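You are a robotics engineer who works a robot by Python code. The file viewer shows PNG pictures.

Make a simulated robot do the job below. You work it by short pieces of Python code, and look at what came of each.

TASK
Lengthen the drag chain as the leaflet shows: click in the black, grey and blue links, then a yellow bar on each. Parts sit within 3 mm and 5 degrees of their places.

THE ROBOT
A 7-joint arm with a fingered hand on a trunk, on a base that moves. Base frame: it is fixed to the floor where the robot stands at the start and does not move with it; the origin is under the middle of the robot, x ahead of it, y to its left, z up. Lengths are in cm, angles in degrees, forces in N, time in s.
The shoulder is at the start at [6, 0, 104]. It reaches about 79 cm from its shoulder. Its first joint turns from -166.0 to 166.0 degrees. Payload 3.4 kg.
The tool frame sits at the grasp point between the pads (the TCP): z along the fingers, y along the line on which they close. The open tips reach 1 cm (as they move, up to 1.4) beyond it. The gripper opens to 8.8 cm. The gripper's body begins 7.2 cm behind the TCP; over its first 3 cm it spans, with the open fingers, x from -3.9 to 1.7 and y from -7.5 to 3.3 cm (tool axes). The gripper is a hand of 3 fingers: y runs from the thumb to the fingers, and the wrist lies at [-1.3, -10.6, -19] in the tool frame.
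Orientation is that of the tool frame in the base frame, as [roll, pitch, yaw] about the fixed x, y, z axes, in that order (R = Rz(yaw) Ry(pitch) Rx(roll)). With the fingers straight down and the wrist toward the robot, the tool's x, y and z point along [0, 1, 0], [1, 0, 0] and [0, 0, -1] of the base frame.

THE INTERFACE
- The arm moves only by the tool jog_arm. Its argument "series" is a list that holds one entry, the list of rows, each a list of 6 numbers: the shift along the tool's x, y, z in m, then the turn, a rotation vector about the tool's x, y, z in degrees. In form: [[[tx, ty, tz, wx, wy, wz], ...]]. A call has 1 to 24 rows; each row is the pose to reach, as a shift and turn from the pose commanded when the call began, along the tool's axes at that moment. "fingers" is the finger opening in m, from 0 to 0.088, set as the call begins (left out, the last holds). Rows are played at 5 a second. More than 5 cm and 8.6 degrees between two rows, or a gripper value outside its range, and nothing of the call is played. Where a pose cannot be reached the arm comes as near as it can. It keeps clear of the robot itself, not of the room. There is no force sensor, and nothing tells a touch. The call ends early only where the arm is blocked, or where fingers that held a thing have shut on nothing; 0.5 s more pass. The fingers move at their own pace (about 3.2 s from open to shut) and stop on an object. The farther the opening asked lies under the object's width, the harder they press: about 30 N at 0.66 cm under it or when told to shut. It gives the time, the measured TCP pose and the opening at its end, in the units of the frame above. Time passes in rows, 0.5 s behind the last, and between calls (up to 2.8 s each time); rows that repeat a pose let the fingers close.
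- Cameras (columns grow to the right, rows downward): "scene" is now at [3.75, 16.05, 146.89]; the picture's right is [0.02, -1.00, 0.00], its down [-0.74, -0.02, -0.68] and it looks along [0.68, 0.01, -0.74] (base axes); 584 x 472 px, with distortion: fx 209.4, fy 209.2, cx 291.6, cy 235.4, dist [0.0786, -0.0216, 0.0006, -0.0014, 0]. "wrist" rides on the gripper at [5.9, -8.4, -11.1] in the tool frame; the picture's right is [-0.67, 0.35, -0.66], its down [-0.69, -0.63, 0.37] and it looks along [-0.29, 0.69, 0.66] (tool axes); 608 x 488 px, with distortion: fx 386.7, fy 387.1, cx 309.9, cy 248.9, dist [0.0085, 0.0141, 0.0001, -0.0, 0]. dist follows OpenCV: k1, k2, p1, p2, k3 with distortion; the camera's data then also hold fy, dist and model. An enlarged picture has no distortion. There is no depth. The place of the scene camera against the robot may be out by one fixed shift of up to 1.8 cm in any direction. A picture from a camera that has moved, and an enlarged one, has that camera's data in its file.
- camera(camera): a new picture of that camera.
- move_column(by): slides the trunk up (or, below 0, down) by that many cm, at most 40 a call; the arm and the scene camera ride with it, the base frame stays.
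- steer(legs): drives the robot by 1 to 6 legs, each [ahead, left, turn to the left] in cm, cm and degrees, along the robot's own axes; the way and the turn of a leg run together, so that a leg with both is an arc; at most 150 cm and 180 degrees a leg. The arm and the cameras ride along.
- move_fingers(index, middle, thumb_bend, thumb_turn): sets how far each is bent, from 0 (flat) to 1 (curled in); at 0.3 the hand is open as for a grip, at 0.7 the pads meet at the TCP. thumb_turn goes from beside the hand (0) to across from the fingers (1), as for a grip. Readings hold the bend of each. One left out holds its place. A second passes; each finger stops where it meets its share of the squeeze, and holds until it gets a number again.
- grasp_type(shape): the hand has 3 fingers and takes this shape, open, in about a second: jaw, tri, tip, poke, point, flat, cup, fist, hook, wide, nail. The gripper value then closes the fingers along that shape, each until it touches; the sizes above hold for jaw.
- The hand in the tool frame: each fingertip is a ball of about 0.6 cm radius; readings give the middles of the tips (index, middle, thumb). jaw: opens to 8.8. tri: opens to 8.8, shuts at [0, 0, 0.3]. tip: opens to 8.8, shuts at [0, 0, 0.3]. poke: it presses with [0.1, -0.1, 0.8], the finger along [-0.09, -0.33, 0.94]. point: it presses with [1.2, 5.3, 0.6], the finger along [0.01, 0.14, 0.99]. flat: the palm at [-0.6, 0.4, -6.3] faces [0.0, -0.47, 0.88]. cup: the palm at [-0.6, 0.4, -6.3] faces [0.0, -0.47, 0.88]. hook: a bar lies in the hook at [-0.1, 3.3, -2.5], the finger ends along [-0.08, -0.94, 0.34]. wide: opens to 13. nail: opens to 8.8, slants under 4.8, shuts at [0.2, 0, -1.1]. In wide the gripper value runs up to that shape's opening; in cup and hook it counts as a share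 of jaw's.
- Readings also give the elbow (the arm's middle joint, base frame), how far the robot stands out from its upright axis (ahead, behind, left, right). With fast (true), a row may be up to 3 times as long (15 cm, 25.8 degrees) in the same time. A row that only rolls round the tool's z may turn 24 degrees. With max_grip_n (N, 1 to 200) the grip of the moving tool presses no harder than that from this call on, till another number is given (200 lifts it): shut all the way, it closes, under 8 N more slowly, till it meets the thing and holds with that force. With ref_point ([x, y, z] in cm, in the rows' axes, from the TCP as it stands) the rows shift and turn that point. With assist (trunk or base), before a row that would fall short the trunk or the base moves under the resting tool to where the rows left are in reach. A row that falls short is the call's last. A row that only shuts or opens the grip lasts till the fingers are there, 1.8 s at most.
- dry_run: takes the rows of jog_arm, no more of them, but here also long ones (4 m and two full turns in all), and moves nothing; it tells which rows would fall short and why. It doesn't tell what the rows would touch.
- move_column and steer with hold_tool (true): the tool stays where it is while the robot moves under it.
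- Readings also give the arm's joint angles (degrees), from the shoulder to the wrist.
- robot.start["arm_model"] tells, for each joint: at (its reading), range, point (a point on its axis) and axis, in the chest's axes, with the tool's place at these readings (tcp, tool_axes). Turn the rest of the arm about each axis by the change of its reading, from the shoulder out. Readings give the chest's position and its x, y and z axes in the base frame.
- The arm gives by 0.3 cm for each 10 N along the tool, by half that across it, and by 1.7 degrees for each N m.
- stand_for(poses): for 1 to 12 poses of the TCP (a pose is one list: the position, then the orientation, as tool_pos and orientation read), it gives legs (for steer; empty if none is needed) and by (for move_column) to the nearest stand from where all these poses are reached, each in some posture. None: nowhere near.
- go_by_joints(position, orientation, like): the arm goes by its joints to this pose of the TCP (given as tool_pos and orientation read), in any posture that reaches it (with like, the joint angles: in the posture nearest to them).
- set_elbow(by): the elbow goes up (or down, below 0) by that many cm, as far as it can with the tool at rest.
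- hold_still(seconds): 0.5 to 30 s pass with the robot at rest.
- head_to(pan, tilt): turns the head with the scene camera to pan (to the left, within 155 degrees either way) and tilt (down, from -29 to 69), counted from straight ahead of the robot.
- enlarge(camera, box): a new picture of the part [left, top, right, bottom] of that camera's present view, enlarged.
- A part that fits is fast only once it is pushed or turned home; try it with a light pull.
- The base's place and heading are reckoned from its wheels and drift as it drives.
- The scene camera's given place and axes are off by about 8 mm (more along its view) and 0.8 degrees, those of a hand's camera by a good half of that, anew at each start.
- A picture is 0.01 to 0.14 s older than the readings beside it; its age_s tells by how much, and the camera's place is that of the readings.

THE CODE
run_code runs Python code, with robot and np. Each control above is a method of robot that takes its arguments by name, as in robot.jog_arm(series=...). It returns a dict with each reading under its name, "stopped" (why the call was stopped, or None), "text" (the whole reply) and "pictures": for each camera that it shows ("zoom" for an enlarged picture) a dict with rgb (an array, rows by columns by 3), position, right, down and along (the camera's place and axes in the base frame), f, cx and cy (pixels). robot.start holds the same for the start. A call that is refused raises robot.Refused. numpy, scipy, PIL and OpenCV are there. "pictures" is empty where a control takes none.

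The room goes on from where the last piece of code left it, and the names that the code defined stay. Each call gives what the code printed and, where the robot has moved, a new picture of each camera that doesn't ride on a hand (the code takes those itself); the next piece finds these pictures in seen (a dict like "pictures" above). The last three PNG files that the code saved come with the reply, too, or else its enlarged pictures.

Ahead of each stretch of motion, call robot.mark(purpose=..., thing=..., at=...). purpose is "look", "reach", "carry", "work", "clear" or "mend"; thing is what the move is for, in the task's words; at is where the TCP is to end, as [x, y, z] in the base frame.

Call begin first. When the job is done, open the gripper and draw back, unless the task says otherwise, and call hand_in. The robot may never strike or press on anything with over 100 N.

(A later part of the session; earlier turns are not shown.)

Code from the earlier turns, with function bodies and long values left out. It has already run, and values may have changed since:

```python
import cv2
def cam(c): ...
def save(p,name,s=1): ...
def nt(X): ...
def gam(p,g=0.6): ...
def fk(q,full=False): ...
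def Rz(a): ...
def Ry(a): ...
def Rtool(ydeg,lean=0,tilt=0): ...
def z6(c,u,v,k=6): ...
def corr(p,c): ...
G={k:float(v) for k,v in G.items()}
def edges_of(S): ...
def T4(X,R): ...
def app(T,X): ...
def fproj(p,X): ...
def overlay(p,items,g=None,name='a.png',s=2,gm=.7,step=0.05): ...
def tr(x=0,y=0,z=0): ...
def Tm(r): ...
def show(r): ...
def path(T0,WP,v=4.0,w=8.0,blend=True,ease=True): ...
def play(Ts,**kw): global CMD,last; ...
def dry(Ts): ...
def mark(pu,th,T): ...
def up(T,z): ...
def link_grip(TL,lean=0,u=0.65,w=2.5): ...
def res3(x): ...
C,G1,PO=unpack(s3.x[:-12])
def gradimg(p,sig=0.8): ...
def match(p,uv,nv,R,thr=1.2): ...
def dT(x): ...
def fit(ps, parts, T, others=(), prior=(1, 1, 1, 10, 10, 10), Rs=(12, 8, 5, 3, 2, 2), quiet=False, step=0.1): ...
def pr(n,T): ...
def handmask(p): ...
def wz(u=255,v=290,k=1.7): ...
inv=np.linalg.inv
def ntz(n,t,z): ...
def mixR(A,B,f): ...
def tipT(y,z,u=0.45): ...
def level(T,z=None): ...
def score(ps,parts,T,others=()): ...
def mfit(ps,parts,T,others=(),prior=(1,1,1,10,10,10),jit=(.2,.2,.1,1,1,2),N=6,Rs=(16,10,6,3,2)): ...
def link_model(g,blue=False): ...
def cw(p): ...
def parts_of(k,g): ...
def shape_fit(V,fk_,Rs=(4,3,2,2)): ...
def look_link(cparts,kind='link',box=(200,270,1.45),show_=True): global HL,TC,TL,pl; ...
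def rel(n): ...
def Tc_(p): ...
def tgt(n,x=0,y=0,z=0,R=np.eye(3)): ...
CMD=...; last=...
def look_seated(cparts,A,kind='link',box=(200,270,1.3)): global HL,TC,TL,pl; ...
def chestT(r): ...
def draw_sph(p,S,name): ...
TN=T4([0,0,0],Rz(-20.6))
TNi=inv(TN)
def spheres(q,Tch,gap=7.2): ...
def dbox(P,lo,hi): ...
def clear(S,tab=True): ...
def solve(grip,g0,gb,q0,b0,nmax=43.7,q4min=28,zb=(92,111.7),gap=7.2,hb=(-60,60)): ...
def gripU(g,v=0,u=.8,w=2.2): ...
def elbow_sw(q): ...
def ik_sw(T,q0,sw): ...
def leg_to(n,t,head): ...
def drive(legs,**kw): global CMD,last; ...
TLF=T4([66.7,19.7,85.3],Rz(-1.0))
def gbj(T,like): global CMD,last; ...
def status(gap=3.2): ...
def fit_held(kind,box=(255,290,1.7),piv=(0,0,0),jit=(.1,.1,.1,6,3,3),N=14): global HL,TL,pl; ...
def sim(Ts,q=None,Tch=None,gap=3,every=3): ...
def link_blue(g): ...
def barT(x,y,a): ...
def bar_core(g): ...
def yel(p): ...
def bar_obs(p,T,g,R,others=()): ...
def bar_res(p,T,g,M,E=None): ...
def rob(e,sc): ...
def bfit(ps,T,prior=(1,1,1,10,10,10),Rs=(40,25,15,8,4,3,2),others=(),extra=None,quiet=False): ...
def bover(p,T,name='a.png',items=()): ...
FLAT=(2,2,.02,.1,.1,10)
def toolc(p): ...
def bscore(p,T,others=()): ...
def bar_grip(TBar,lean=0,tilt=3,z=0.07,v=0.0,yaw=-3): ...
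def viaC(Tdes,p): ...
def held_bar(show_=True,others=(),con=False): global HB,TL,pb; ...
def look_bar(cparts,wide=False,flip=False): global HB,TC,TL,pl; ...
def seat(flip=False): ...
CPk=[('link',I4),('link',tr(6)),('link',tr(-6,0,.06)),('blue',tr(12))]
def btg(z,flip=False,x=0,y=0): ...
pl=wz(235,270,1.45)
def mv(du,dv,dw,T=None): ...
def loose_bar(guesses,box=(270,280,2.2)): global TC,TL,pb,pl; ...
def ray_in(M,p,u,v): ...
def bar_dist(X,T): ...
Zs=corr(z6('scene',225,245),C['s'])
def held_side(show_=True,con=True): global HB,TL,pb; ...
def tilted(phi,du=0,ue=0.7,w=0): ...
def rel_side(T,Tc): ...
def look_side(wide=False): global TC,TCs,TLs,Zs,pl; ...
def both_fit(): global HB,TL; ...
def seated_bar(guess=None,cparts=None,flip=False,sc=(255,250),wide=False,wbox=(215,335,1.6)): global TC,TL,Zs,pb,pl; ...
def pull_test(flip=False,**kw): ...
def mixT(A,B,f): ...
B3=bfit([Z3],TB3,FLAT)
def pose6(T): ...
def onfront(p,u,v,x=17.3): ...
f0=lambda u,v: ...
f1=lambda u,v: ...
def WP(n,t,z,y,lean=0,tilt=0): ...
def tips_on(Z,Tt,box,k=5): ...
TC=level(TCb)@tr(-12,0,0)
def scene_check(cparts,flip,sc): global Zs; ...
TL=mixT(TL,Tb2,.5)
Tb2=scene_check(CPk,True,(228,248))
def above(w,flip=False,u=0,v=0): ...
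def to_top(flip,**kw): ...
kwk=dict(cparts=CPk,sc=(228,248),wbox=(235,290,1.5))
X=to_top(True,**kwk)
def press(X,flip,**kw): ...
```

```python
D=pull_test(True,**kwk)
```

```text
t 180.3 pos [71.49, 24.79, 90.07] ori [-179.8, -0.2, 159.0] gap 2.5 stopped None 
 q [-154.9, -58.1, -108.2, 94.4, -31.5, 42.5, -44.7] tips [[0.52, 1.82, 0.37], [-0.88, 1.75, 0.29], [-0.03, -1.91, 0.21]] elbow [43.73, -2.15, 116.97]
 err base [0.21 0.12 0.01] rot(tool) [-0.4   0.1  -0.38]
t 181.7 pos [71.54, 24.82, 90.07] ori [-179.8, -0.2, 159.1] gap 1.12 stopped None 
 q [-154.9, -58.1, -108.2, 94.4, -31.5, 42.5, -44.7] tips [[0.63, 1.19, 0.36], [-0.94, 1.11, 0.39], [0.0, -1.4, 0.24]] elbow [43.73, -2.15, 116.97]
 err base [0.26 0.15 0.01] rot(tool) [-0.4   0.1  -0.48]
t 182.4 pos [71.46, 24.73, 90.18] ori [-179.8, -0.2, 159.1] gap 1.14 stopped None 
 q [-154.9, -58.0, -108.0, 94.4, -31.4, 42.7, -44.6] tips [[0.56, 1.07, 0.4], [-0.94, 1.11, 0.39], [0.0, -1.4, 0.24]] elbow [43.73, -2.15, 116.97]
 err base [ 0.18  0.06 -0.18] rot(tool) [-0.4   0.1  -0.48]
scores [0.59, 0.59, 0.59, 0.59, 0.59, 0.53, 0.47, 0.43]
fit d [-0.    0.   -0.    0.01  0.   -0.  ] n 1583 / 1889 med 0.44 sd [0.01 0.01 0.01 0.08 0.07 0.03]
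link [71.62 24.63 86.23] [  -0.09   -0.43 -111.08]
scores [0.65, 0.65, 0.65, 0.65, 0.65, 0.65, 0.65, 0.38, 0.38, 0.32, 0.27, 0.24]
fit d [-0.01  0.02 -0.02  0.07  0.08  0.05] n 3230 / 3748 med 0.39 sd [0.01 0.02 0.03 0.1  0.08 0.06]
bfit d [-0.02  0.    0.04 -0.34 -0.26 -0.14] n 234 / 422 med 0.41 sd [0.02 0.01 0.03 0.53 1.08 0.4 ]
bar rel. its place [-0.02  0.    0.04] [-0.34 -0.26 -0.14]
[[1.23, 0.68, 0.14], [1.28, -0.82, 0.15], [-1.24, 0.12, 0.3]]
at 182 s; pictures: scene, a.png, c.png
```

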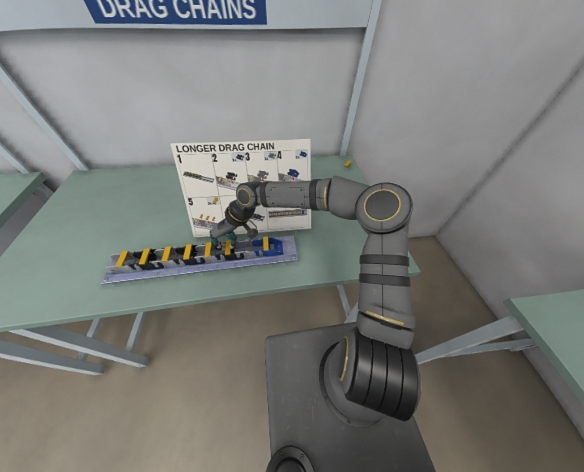

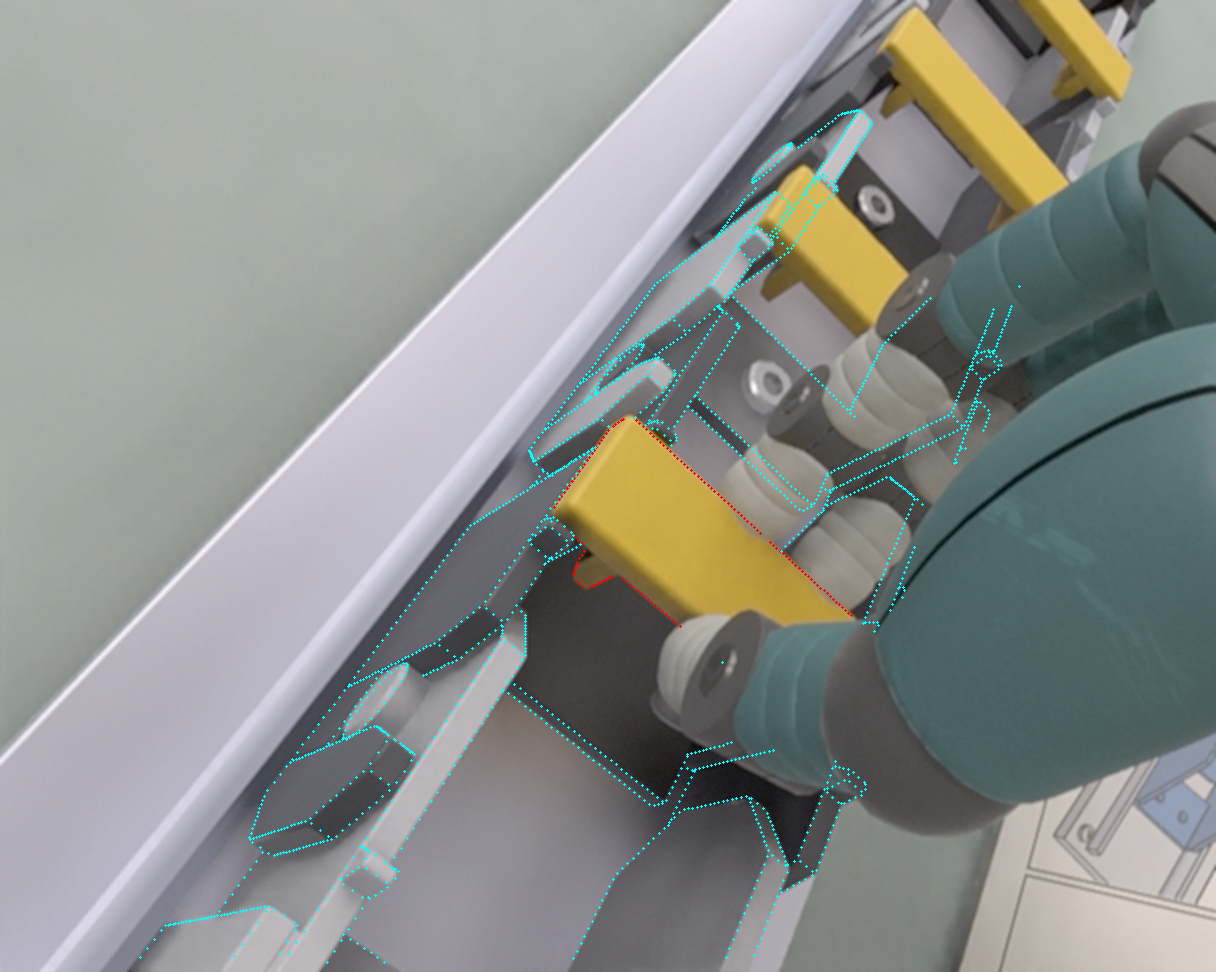

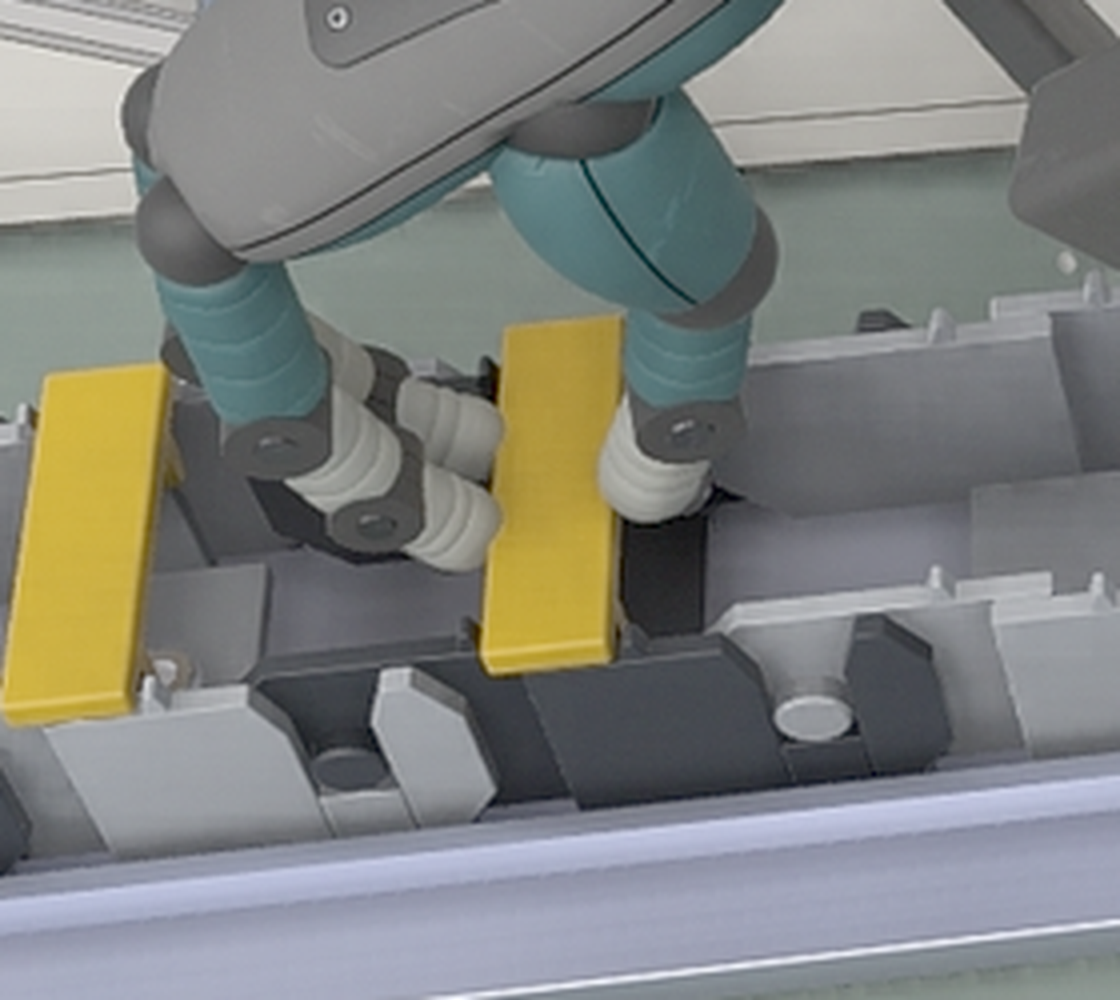

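```python
TCk=TC.copy();print(last['stands out'],last['trunk travel left (down, up)'])
Z3=corr(z6('scene',347,164),C['s']);B3=bfit([Z3],B3,FLAT);pr('b3',TNi@B3)
def chest_at(n,t,h,z=111.5): return TN@T4([n,t,z],Rz(h))
CH=chest_at(38.7,20.2,15);A=chestT(last)@inv(CH)
def wd(T,CH=CH): return np.linalg.norm(app(inv(CH)@T,np.array([[-1.3,-10.6,-19]]))[0]-[6.08,0,0])
for yaw,lean,tilt in ((-3,-20,8),(-10,-20,8),(-15,-20,8),(-15,-22,10),(-20,-22,10),(-10,-25,10),(-3,-30,10),(-90,0,3),(-90,0,0)):
    T=bar_grip(B3,lean=lean,tilt=tilt,yaw=yaw);Te=A@T
    Ts=path(CMD,[up(CMD,6),WP(58,10,96,55),up(Te,8)@tr(3,-3,0),up(Te,2),Te],v=8,w=16)
    print(yaw,lean,tilt,round(wd(T),1),end=' ');dry(Ts)
```

```text
[51.3, 27.9, 32.7, 27.8] [-51.4, 7.6]
bfit d [-0.01  0.   -0.    0.   -0.    0.13] n 143 / 143 med 0.19 sd [0.02 0.05 0.02 0.1  0.1  0.92]
b3 [104.45  -7.    86.09] [ 0.01 -0.   45.89]
-3 -20 8 58.6 12 would fall short: row 12 (row 12: joint 2, 3 at its end (1 is at the shoulder); short by 3.3 cm and 0.0 degrees; no clear posture reaches the last pose from here; it does with the base 10.0 cm ahead and 0.0 to the left; it does with the tool turned by [-29.0, -6.0, -4.0] degrees about the base axes; with assist the robot looks for a place from which the rows are in reach)
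fingertips at the last pose, as now bent (base frame): [[59.5, -45.6, 78.3], [59.7, -47.0, 78.8], [57.1, -46.5, 78.3]]
-10 -20 8 57.2 12 would fall short: row 12 (row 12: joint 2, 3 at its end (1 is at the shoulder); short by 0.8 cm and 0.0 degrees; another posture of the arm reaches the last pose; with assist the robot looks for a place from which the rows are in reach)
fingertips at the last pose, as now bent (base frame): [[59.6, -45.7, 78.3], [59.6, -47.1, 78.8], [57.1, -46.3, 78.3]]
-15 -20 8 56.3 12 every row is in reach
fingertips at the last pose, as now bent (base frame): [[59.6, -45.8, 78.3], [59.5, -47.3, 78.8], [57.1, -46.2, 78.3]]
-15 -22 10 55.8 12 every row is in reach
fingertips at the last pose, as now bent (base frame): [[59.6, -45.8, 78.3], [59.5, -47.2, 78.9], [57.1, -46.2, 78.3]]
-20 -22 10 55.0 12 every row is in reach
fingertips at the last pose, as now bent (base frame): [[59.6, -45.9, 78.3], [59.4, -47.3, 78.9], [57.1, -46.1, 78.3]]
-10 -25 10 56.0 12 every row is in reach
fingertips at the last pose, as now bent (base frame): [[59.5, -45.7, 78.3], [59.6, -47.1, 78.9], [57.1, -46.3, 78.3]]
-3 -30 10 56.2 12 every row is in reach
fingertips at the last pose, as now bent (base frame): [[59.5, -45.6, 78.2], [59.6, -46.9, 79.0], [57.1, -46.5, 78.3]]
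-90 0 3 55.6 15 every row is in reach
fingertips at the last pose, as now bent (base frame): [[59.2, -47.4, 78.4], [57.7, -47.7, 78.4], [58.2, -45.0, 78.5]]
-90 0 0 56.4 15 every row is in reach
fingertips at the last pose, as now bent (base frame): [[59.2, -47.4, 78.3], [57.7, -47.7, 78.3], [58.2, -45.0, 78.5]]
at 182 s; pictures: scene, 447_zoom.png
```

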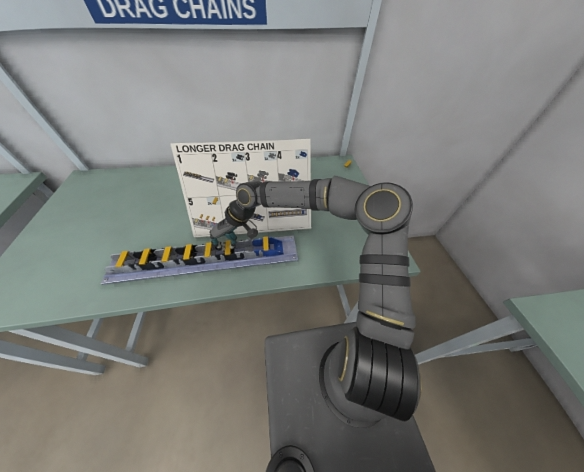

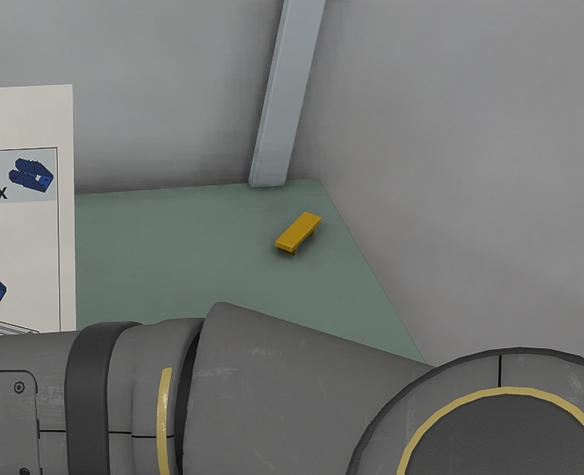

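```python
mark('clear','yellow bar',up(CMD,7.3))
T0=up(CMD,-0.2)
play([T0,T0],fingers=0.034,max_grip_n=200)
z0=last['chest position'][2]
last=robot.move_column(by=7.4);show(last);print(last['chest position'],last['trunk travel left (down, up)'])
CMD=Tm(last)
Tg3=bar_grip(B3,lean=-22,tilt=10,yaw=-15)
CH=chest_at(38.7,20.2,15,last['chest position'][2]);A=chestT(last)@inv(CH)
Tpre=tr(*(TN[:3,:3]@[-3,1,5.5]))@Tg3;Te=A@Tpre;print(nt(Te[:3,3]))
Ts=path(CMD,[WP(56,30,98,78),WP(60,6,96,48,-10,5),Te],v=4.6,w=8.2)
dry(Ts);q1=sim(Ts,every=2)
for f in np.linspace(0,1,6):
    c=clear(spheres(q1,TNi@mixT(chestT(last),CH,f)));print(round(f,1),c.min(1).round(1))
```

```text
t 183.4 pos [71.34, 24.6, 90.01] ori [-179.8, -0.2, 159.0] gap 2.29 stopped None 
 q [-154.6, -58.0, -108.0, 94.6, -31.5, 42.6, -44.7] tips [[0.48, 1.7, 0.32], [-1.04, 1.84, 0.37], [-0.05, -1.96, 0.16]] elbow [43.72, -2.36, 116.78]
 err base [ 0.06 -0.07 -0.15] rot(tool) [-0.4   0.1  -0.38]
t 185.0 pos [71.43, 24.61, 97.48] ori [-179.6, -0.1, 158.4] gap 3.32 stopped None 
 q [-154.9, -57.4, -108.6, 94.7, -30.9, 42.0, -44.6] tips [[0.49, 2.36, 0.41], [-0.84, 2.34, 0.25], [0.04, -2.26, 0.16]] elbow [43.72, -1.97, 124.61]
[19.7, 13.4, 111.39] [-58.8, 0.2]
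[ 68.09 -21.13  91.94]
17 every row is in reach
fingertips at the last pose, as now bent (base frame): [[58.9, -43.4, 92.0], [58.8, -44.7, 92.6], [54.3, -43.8, 91.6]]
0 [-150.  -56. -107.   99.  -30.   41.  -45.] 0.0 6.3 26 3
2 [-129.  -53. -101.  112.  -29.   40.  -49.] 0.0 6.6 26 3
4 [-109.  -54.  -96.  119.  -29.   41.  -54.] 0.0 9.9 25 3
6 [-95. -56. -97. 120. -30.  38. -58.] 0.0 11.5 26 0
8 [ -86.  -59. -100.  117.  -32.   36.  -62.] 0.0 12.3 26 0
10 [ -84.  -62. -104.  108.  -34.   33.  -65.] 0.0 12.0 27 6
12 [ -86.  -67. -109.   96.  -36.   31.  -67.] 0.0 10.7 27 6
14 [ -92.  -73. -112.   80.  -37.   30.  -68.] 0.0 10.4 25 6
16 [ -98.  -79. -113.   64.  -37.   30.  -71.] 0.0 13.0 31 6
0.0 [36.2 37.5 44.9 43.9 37.5 43.  13. ]
0.2 [32.7 33.9 41.2 40.  30.  36.1 11.4]
0.4 [28.9 31.4 37.4 36.6 22.8 29.4  9.7]
0.6 [25.9 29.  34.4 33.5 15.9 22.8  9.2]
0.8 [23.8 26.9 29.8 31.1  9.4 16.4  8.1]
1.0 [22.8 24.7 25.  29.3  3.1 10.1  8.1]
at 185 s; pictures: scene
```

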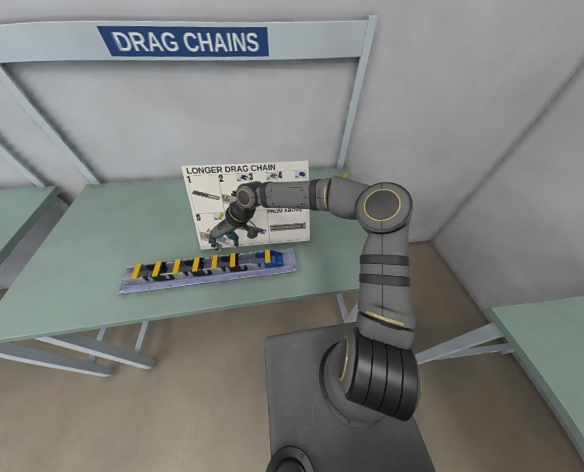

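```python
def margin(T,CH):
    x,R,p=fk(np.array(last['joint angles']),True);L1=np.linalg.norm(p[3]-p[1]);L2=np.linalg.norm(p[5]-p[3])
    w=app(inv(CH)@T,(inv(T4(x,R))@np.r_[p[5],1])[None,:3])[0]-p[1]
    return L1*np.sin(np.radians(84))+np.sqrt(L2**2-(w[2]-L1*np.cos(np.radians(84)))**2)-np.hypot(*w[:2]),L1,L2
for yaw,lean,tilt in ((-15,-20,8),(-15,-22,10),(-20,-22,10),(-20,-20,8),(-25,-20,8),(-25,-15,8),(-10,-25,10),(-3,-30,10),(-90,0,3),(-90,0,5),(-90,6,5)):
    T=bar_grip(B3,lean=lean,tilt=tilt,yaw=yaw);print(yaw,lean,tilt,round(wd(T,CH),1),np.round(margin(T,CH),2))
```

```text
-15 -20 8 56.3 [-0.34 26.26 31.25]
-15 -22 10 55.8 [ 0.05 26.26 31.25]
-20 -22 10 55.0 [ 0.89 26.26 31.25]
-20 -20 8 55.5 [ 0.47 26.26 31.25]
-25 -20 8 54.8 [ 1.17 26.26 31.25]
-25 -15 8 56.0 [ 0.11 26.26 31.25]
-10 -25 10 56.0 [-0.21 26.26 31.25]
-3 -30 10 56.2 [-0.54 26.26 31.25]
-90 0 3 55.6 [ 0.75 26.26 31.25]
-90 0 5 55.0 [ 1.22 26.26 31.25]
-90 6 5 54.4 [ 1.81 26.26 31.25]
at 185 s; pictures: none, as the robot has not moved
```

```python
Tg3=bar_grip(B3,lean=-22,tilt=10,yaw=-20)
Tpre=tr(*(TN[:3,:3]@[-3,1,4.5]))@Tg3;Te=A@Tpre
Ts=path(CMD,[WP(56,30,98,78),WP(60,6,96,46,-10,5),Te],v=4.6,w=8.2)
mark('reach','yellow bar',Tg3)
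play(Ts);status()
t0=last['time'];lg=leg_to(29,17.6,15);print(lg)
r=drive([lg]);print(r['text']);print(r['time']-t0)
```

```text
t 189.4 pos [56.46, -43.89, 91.19] ori [170.2, 22.0, 81.6] gap 3.32 stopped None 
 q [-99.2, -77.0, -117.3, 65.9, -38.9, 24.3, -63.0] tips [[0.49, 2.36, 0.41], [-0.84, 2.34, 0.25], [0.04, -2.26, 0.16]] elbow [23.47, -14.54, 116.01]
 err base [ 0.14 -0.15  0.25] rot(tool) [-0.    0.11 -0.47]
swivel -60.0 clear 35.7 31 0 tcp [ 68.29 -21.22  91.19]
[13.744964492354864, -6.843516325196468, 34.7]
t 191.5 pos [95.72, -20.3, 91.13] ori [170.2, 22.1, 116.1] gap 3.32 stopped None 
 q [-99.2, -76.9, -117.3, 65.9, -38.9, 24.2, -62.9] tips [[0.49, 2.36, 0.41], [-0.84, 2.34, 0.25], [0.04, -2.26, 0.16]] elbow [52.0, -14.56, 115.73]
[32.96, 6.23, 14.9] [28.66 17.43  0.  ] [ 28.66  17.2  111.39]
time: 191.5
tool_pos: [95.72, -20.3, 91.13]
orientation: [170.2, 22.1, 116.1]
finger_gap: 3.32
shape: jaw
bend: [0.54, 0.55, 0.54, 1.0]
fingertips: [[0.49, 2.36, 0.41], [-0.84, 2.34, 0.25], [0.04, -2.26, 0.16]]
joint angles: [-99.2, -76.9, -117.3, 65.9, -38.9, 24.2, -62.9]
elbow: [52.0, -14.56, 115.73]
trunk travel left (down, up): [-58.8, 0.2]
robot x, y, heading: [32.96, 6.23, 14.9]
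stands out: [58.7, 27.2, 27.9, 44.9]
chest position: [32.88, 6.02, 111.39]
chest axes: [[0.9671, 0.2543, 0.0008], [-0.2543, 0.9671, 0.0004], [-0.0006, -0.0005, 1.0]]
head pan, tilt: [-10.0, 52.0]
2.0999999999999943
at 192 s; pictures: scene
```

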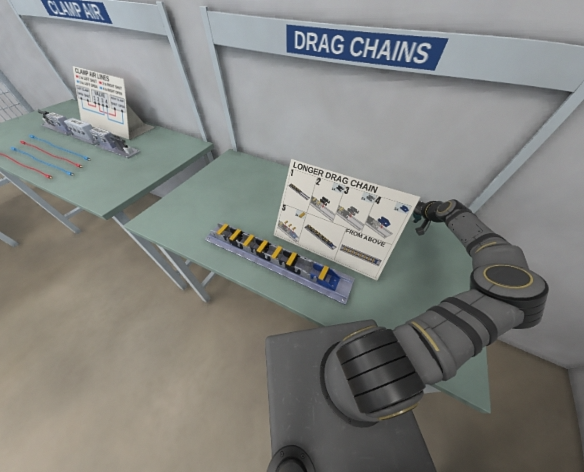

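```python
status()
CPall=[('link',tr(-6,0,0)),('link',np.eye(4)),('link',tr(6,0,0)),('blue',tr(12,0,0))]
def relocate():
    global Zs
    ps=corr(cam('scene'),C['s']);u,v=fproj(ps,(TCk@tr(4,0,2))[None,:3,3])[0]
    Zs=corr(z6('scene',u,v,5),C['s'])
    T=mfit([Zs],CPall,level(TCk),others=[('bar',TCk@tr(d,0,G['H'])) for d in (-6,0,12)],jit=(.8,.8,.05,.1,.1,1),prior=(3,3,.03,.1,.1,4),N=40,Rs=(16,8,5,3,2))
    pr('black link now',TNi@T);overlay(Zs,[(k,T@A_) for k,A_ in CPall]);return T
pr('black link before',TNi@TCk);TCk[2,3]=86.1
Tnow=relocate()
DR=level(Tnow)@inv(level(TCk));DR[2,3]=0
pr('true chest',TNi@inv(DR)@chestT(last))
ps=corr(z6('scene',370,230,3),C['s']);im=cv2.resize(gam(ps),None,fx=2,fy=2).copy()
Bc=np.array([[0,0,0],[0,42.8,0],[0,42.8,30.5],[0,0,30.5]])@Ry(30).T
for uv in fproj(ps,app(DR@TN@TLF,Bc)): cv2.circle(im,tuple((uv*2).round().astype(int)),4,(255,0,0),1)
save(im,'c.png')
```

```text
swivel -60.0 clear 6.7 31 0 tcp [96.74 14.68 91.13]
black link before [58.37 48.26 86.23] [ -0.09  -0.43 -90.48]
scores [0.77, 0.77, 0.77, 0.77, 0.77, 0.77, 0.77, 0.77, 0.77, 0.77, 0.77, 0.77, 0.76, 0.76, 0.76, 0.76, 0.63, 0.53, 0.51, 0.5, 0.45, 0.45, 0.45, 0.43, 0.43, 0.43, 0.43, 0.4, 0.39, 0.39, 0.39, 0.36, 0.35, 0.35, 0.31, 0.29, 0.29, 0.24, 0.24, 0.22]
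fit d [ 0.   -0.01  0.01  0.02  0.03  0.01] n 3521 / 3649 med 0.36 sd [0.01 0.01 0.02 0.08 0.07 0.05]
black link now [58.7  48.21 86.16] [  0.19  -0.08 -90.77]
true chest [ 28.49  17.1  111.39] [ 0.02 -0.04 35.62]
at 192 s; pictures: a.png, c.png
```

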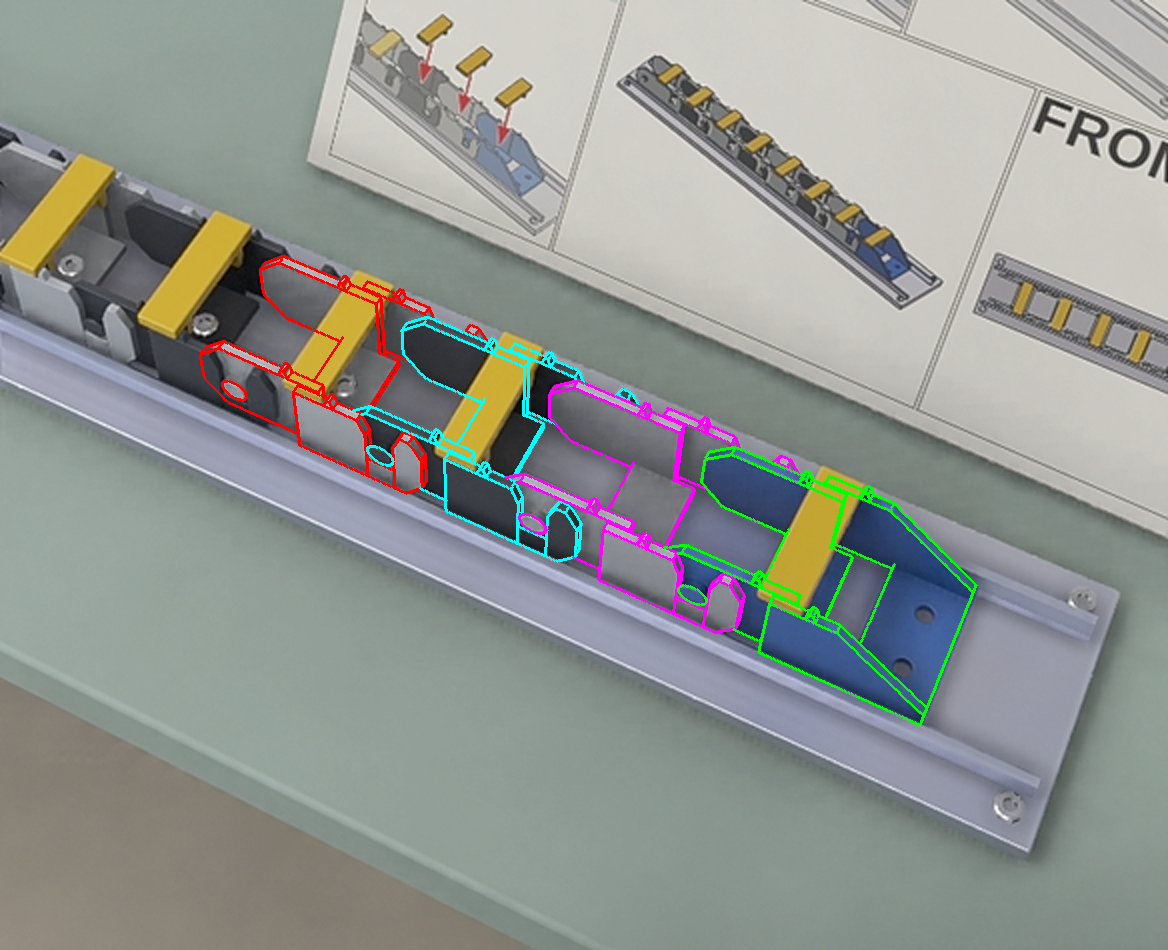

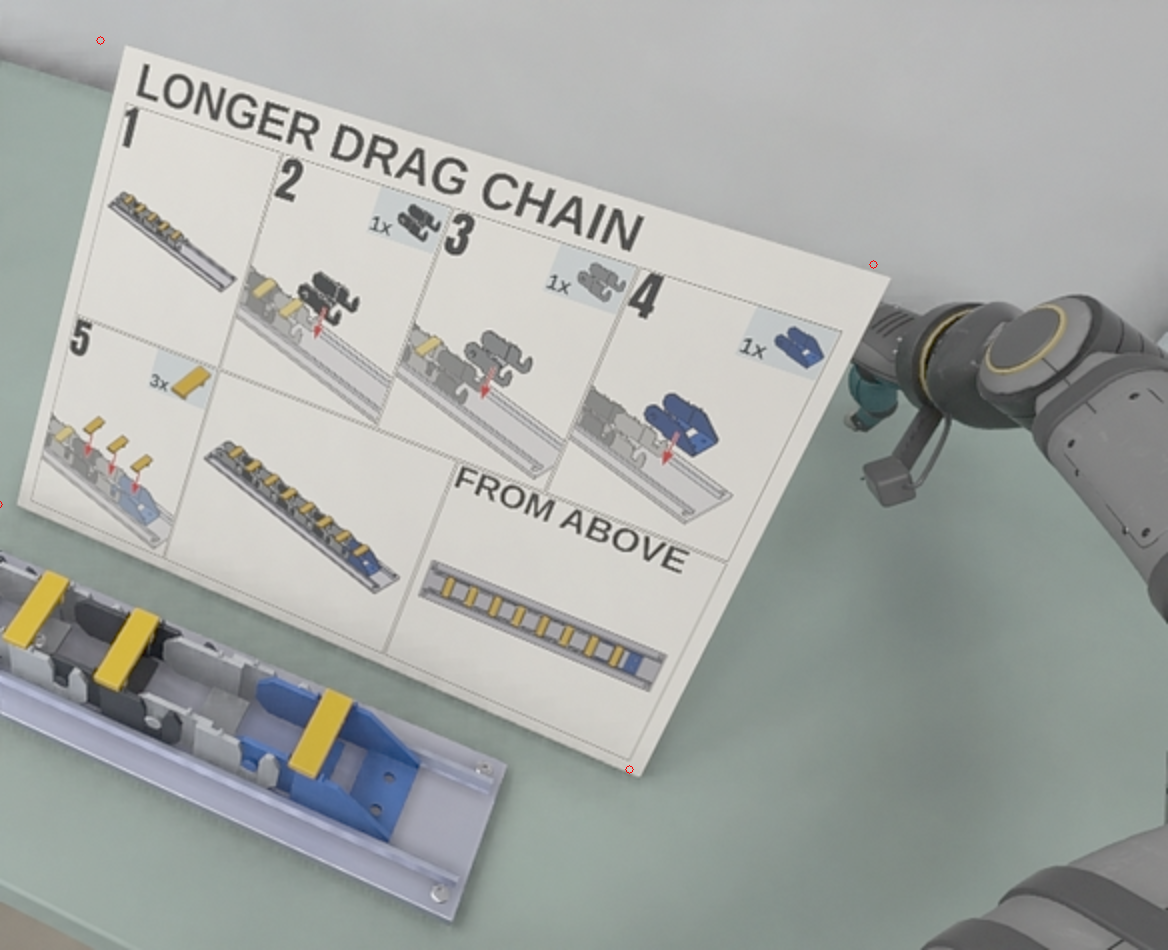

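```python
def base_clear(CHx):
    Cn=inv(TNi@CHx)
    legp=app(Cn,np.array([[n_,-4.45,0] for n_ in np.arange(48.1,80,1.)]));legp[:,2]=0
    ch=app(Cn,np.array([[55.45,t_,0] for t_ in np.arange(32,60,1.)]));ch[:,2]=0
    return dbox(legp,[-24.5,-23.7,-1],[24.5,23.7,1]).min().round(1),dbox(ch,[-10,-9.6,-1],[17.5,19,1]).min().round(1)
CH=chest_at(39.3,20.0,19,111.39);C0=inv(DR)@chestT(last);q=np.array(last['joint angles'])
for f in np.linspace(0,1,5):
    Cx=mixT(C0,CH,f);print(base_clear(Cx),clear(spheres(q,TNi@Cx,3.4)).min(1).round(1))
print(margin(Tg3,CH))
Co=DR@CH;n_,t_,_=nt(Co[:3,3]);h_=np.degrees(np.arctan2(Co[1,0],Co[0,0]));lg=leg_to(n_,t_+0.1,h_);print(lg)
assert abs(lg[2]+16.5)<2 and min(base_clear(CH))>1.5
t0=last['time'];r=drive([lg]);print(r['text']);print(r['time']-t0)
Tnow=relocate();DR=level(Tnow)@inv(level(TCk));DR[2,3]=0
C0=inv(DR)@chestT(last);pr('true chest',TNi@C0);print(base_clear(C0),margin(Tg3,C0))
save(cam('wrist')['rgb'],'w.png',2)
```

```text
(np.float64(5.3), np.float64(13.0)) [ 6.5 11.3 12.7 30.8 21.3 16.4  7.6]
(np.float64(4.2), np.float64(10.5)) [10.2 14.  16.  30.  16.7 13.9  7.6]
(np.float64(3.3), np.float64(7.8)) [13.7 16.  19.4 29.5 12.1 11.7  7.6]
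(np.float64(2.7), np.float64(4.8)) [17.  18.3 22.8 29.1  7.5  9.9  7.6]
(np.float64(2.3), np.float64(1.7)) [19.5 20.9 23.6 28.8  3.3  8.4  7.6]
(np.float64(1.1752816406085884), np.float64(26.25969003721122), np.float64(31.246482465007144))
[10.912898089564981, -2.523456873425538, -16.78765538916238]
t 193.0 pos [96.78, -38.49, 91.12] ori [170.2, 22.0, 99.5] gap 3.32 stopped None 
 q [-99.2, -77.0, -117.3, 65.9, -38.8, 24.3, -63.0] tips [[0.49, 2.36, 0.41], [-0.84, 2.34, 0.25], [0.04, -2.26, 0.16]] elbow [56.74, -20.72, 115.86]
[44.17, 4.55, -1.6] [39.74 19.8   0.  ] [ 39.63  19.95 111.46]
time: 193.0
tool_pos: [96.78, -38.49, 91.12]
orientation: [170.2, 22.0, 99.5]
finger_gap: 3.32
shape: jaw
bend: [0.54, 0.55, 0.54, 1.0]
fingertips: [[0.49, 2.36, 0.41], [-0.84, 2.34, 0.25], [0.04, -2.26, 0.16]]
joint angles: [-99.2, -77.0, -117.3, 65.9, -38.8, 24.3, -63.0]
elbow: [56.74, -20.72, 115.86]
trunk travel left (down, up): [-58.8, 0.2]
robot x, y, heading: [44.17, 4.55, -1.6]
stands out: [58.7, 27.9, 27.1, 44.8]
chest position: [44.12, 4.73, 111.46]
chest axes: [[0.9995, -0.0316, 0.0008], [0.0316, 0.9995, 0.0002], [-0.0008, -0.0002, 1.0]]
head pan, tilt: [-10.0, 52.0]
1.5
scores [0.72, 0.72, 0.72, 0.72, 0.72, 0.72, 0.5, 0.47, 0.44, 0.44, 0.43, 0.43, 0.43, 0.39, 0.38, 0.38, 0.36, 0.36, 0.36, 0.34, 0.34, 0.33, 0.33, 0.32, 0.32, 0.31, 0.29, 0.29, 0.29, 0.28, 0.28, 0.28, 0.27, 0.27, 0.27, 0.27, 0.27, 0.25, 0.23, 0.22]
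fit d [ 0.   -0.    0.01  0.01  0.01 -0.  ] n 3539 / 3809 med 0.32 sd [0.01 0.01 0.02 0.08 0.08 0.03]
black link now [58.73 48.3  86.09] [  0.16   0.13 -90.58]
true chest [ 39.32  19.88 111.46] [ 0.01 -0.05 18.88]
(np.float64(2.2), np.float64(1.6)) (np.float64(1.2353418620510865), np.float64(26.259690037211225), np.float64(31.246483221782576))
at 193 s; pictures: scene, a.png, w.png
```

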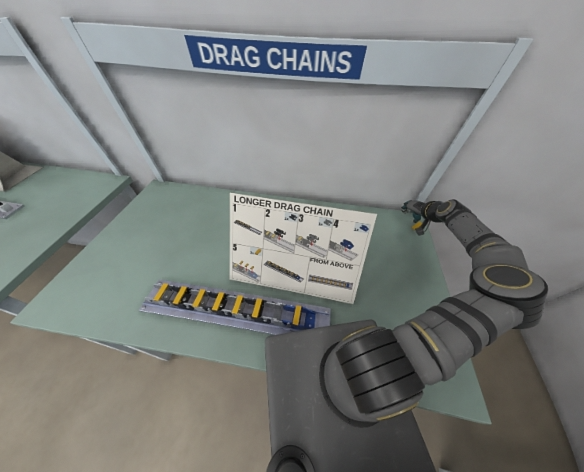

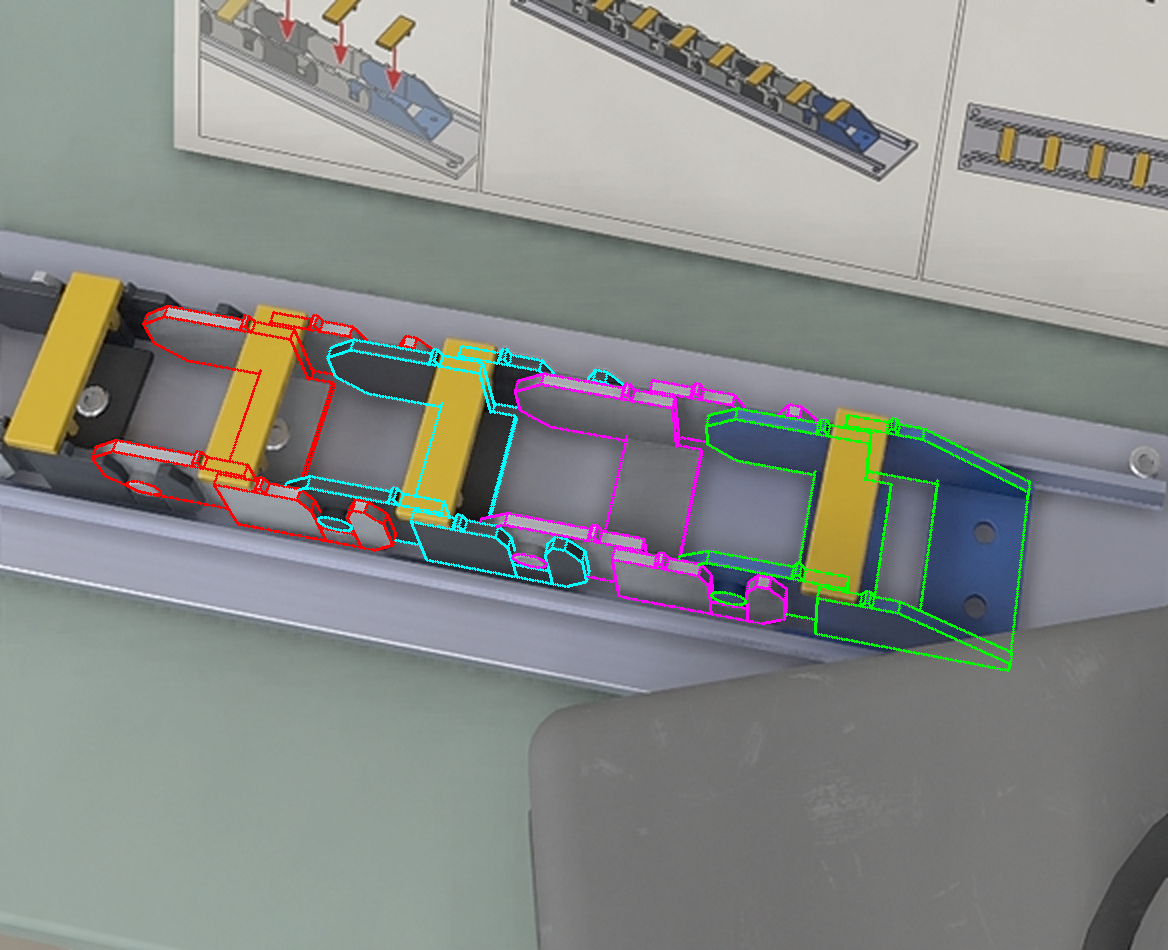

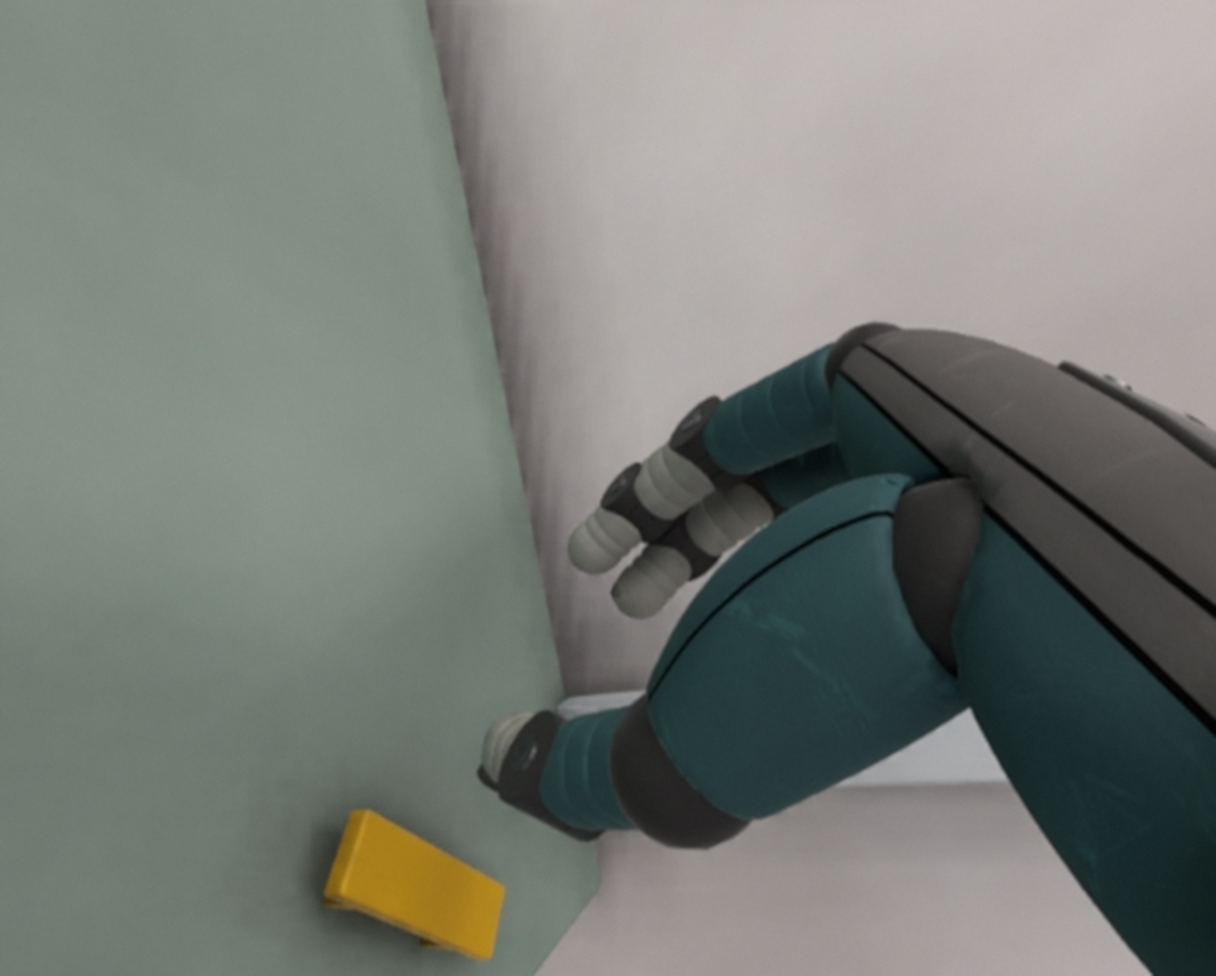

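```python
pb=wz(215,405,3);Z3=corr(z6('scene',417,224),C['s'])
B3w=bfit([pb],DR@B3,(2,2,.05,.3,.3,10));B3s=bfit([Z3],DR@B3,FLAT);B3j=bfit([pb,Z3],B3w,(2,2,1,.3,.3,10),Rs=(12,8,4,3,2))
for B in (B3w,B3s,B3j): pr('b3',TNi@B)
def grip3(B,yaw=-17,z=0.05): return bar_grip(B,lean=-21,tilt=9,yaw=yaw,z=z)
Tg3=grip3(B3w);print(margin(Tg3,chestT(last)),wd(Tg3,chestT(last)))
print(app(inv(B3w)@Tg3,np.array([[.5,1.2,.4],[-.95,1.2,.42],[0,-1.25,.28]])).round(2).tolist(),app(inv(B3w)@Tg3,np.array(last['fingertips'])).round(2).tolist())
dry(path(CMD,[up(Tg3,1.8),Tg3],v=1.5))
```

```text
bfit d [-0.16  0.39 -0.17  0.55 -0.11  0.21] n 220 / 222 med 0.2 sd [0.01 0.03 0.03 0.15 0.25 0.11]
bfit d [-0.09  0.16 -0.   -0.   -0.   -0.24] n 98 / 121 med 0.23 sd [0.02 0.05 0.02 0.1  0.1  0.81]
bfit d [ 0.01 -0.05 -0.04 -0.08 -0.05 -0.06] n 245 / 341 med 0.22 sd [0.01 0.03 0.03 0.16 0.24 0.1 ]
b3 [104.33  -6.88  85.92] [ 0.56 -0.12 46.01]
b3 [104.54  -6.98  86.09] [ 0.01 -0.   45.55]
b3 [104.38  -6.9   85.87] [ 0.49 -0.17 45.94]
(np.float64(0.7198776412854642), np.float64(26.259690037211225), np.float64(31.246483221782576)) 55.16403381481127
[[1.4, 0.2, -0.07], [1.0, -1.11, 0.43], [-1.1, 0.37, -0.14]] [[2.51, -0.09, 0.09], [2.12, -1.21, 0.71], [-2.06, 0.69, -0.19]]
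6 every row is in reach
fingertips at the last pose, as now bent (base frame): [[97.5, -42.1, 86.0], [97.7, -43.4, 86.6], [93.1, -43.4, 85.7]]
at 193 s; pictures: scene, 473_zoom.png, 474_zoom.png
```

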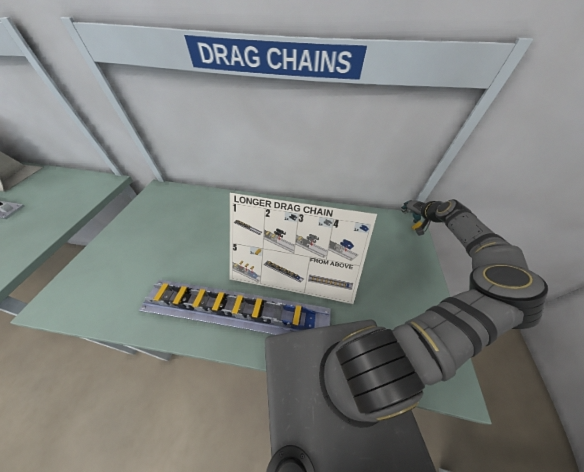

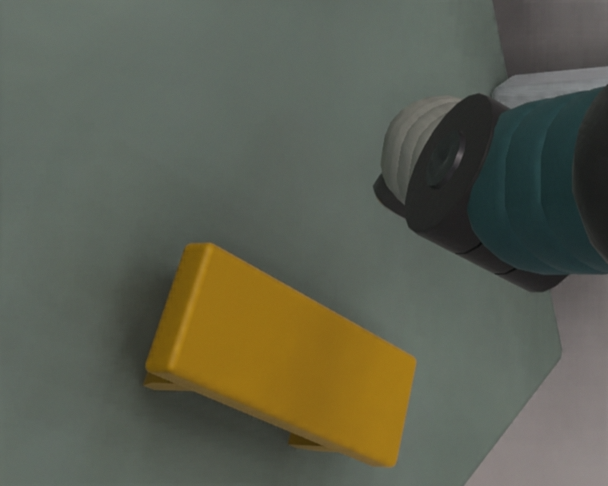

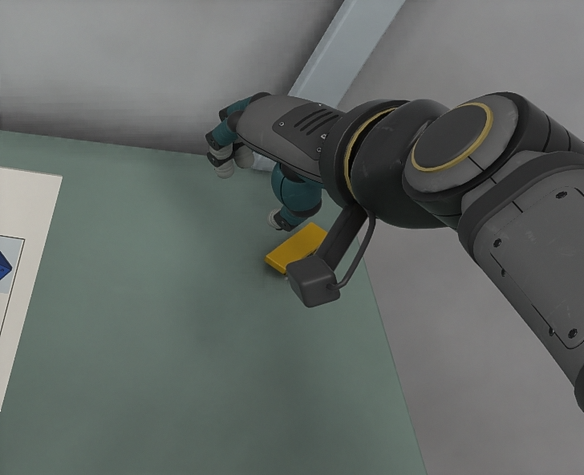

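```python
def grip3(B,yaw=-18,z=0.08): return bar_grip(level(B),lean=-21,tilt=8,yaw=yaw,z=z,v=0.1)
Tg3=grip3(B3w);print(margin(Tg3,chestT(last)))
mark('reach','yellow bar',Tg3)
play(path(CMD,[viaC(up(Tg3,1.6),pb)],v=1.8),fingers=0.025);print(last['chest position']);status(2.5)
def look3(B):
    global pb,Z3,B3w,B3f
    pb=wz(250,300,2.4);Z3=corr(z6('scene',417,224),C['s'])
    B3w=bfit([pb],B,(2,2,.05,.3,.3,10));B3f=bfit([pb],B3w,(2,2,2,.3,.3,10),Rs=(8,4,3,2))
    for B in (B3w,B3f): pr('b',TNi@B);print(app(inv(B)@toolc(pb),np.array(last['fingertips'])).round(2).tolist())
    bover(pb,B3f);tips_on(Z3,toolc(pb),np.array([190,150,400,330]))
look3(B3w)
```

```text
(np.float64(1.1444176173903102), np.float64(26.259690037211225), np.float64(31.246483221782576))
t 195.0 pos [95.17, -42.89, 88.08] ori [172.1, 21.1, 97.6] gap 2.5 stopped None 
 q [-102.6, -83.4, -118.8, 51.7, -33.5, 29.4, -71.7] tips [[0.47, 1.78, 0.33], [-0.95, 1.71, 0.35], [0.05, -1.89, 0.17]] elbow [58.1, -20.67, 112.69]
 err base [ 0.04 -0.    0.09] rot(tool) [ 0.04 -0.02 -0.25]
[44.16, 4.71, 111.47]
swivel -61.0 clear 1.2 24 4 tcp [104.18  -6.66  88.08]
bfit d [-0.07 -0.17  0.05 -0.11 -0.04 -0.02] n 170 / 228 med 0.19 sd [0.02 0.03 0.03 0.24 0.27 0.25]
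bfit d [-0.02  0.02  0.02 -0.04  0.01 -0.07] n 170 / 228 med 0.14 sd [0.02 0.04 0.03 0.22 0.27 0.23]
b [104.4   -7.05  85.96] [ 0.45 -0.16 45.99]
[[1.93, 0.3, 1.76], [1.46, -0.94, 2.26], [-1.71, 0.93, 1.59]]
b [104.37  -7.05  85.99] [ 0.42 -0.15 45.92]
[[1.95, 0.28, 1.74], [1.48, -0.96, 2.23], [-1.69, 0.9, 1.57]]
at 195 s; pictures: scene, a.png, c.png
```

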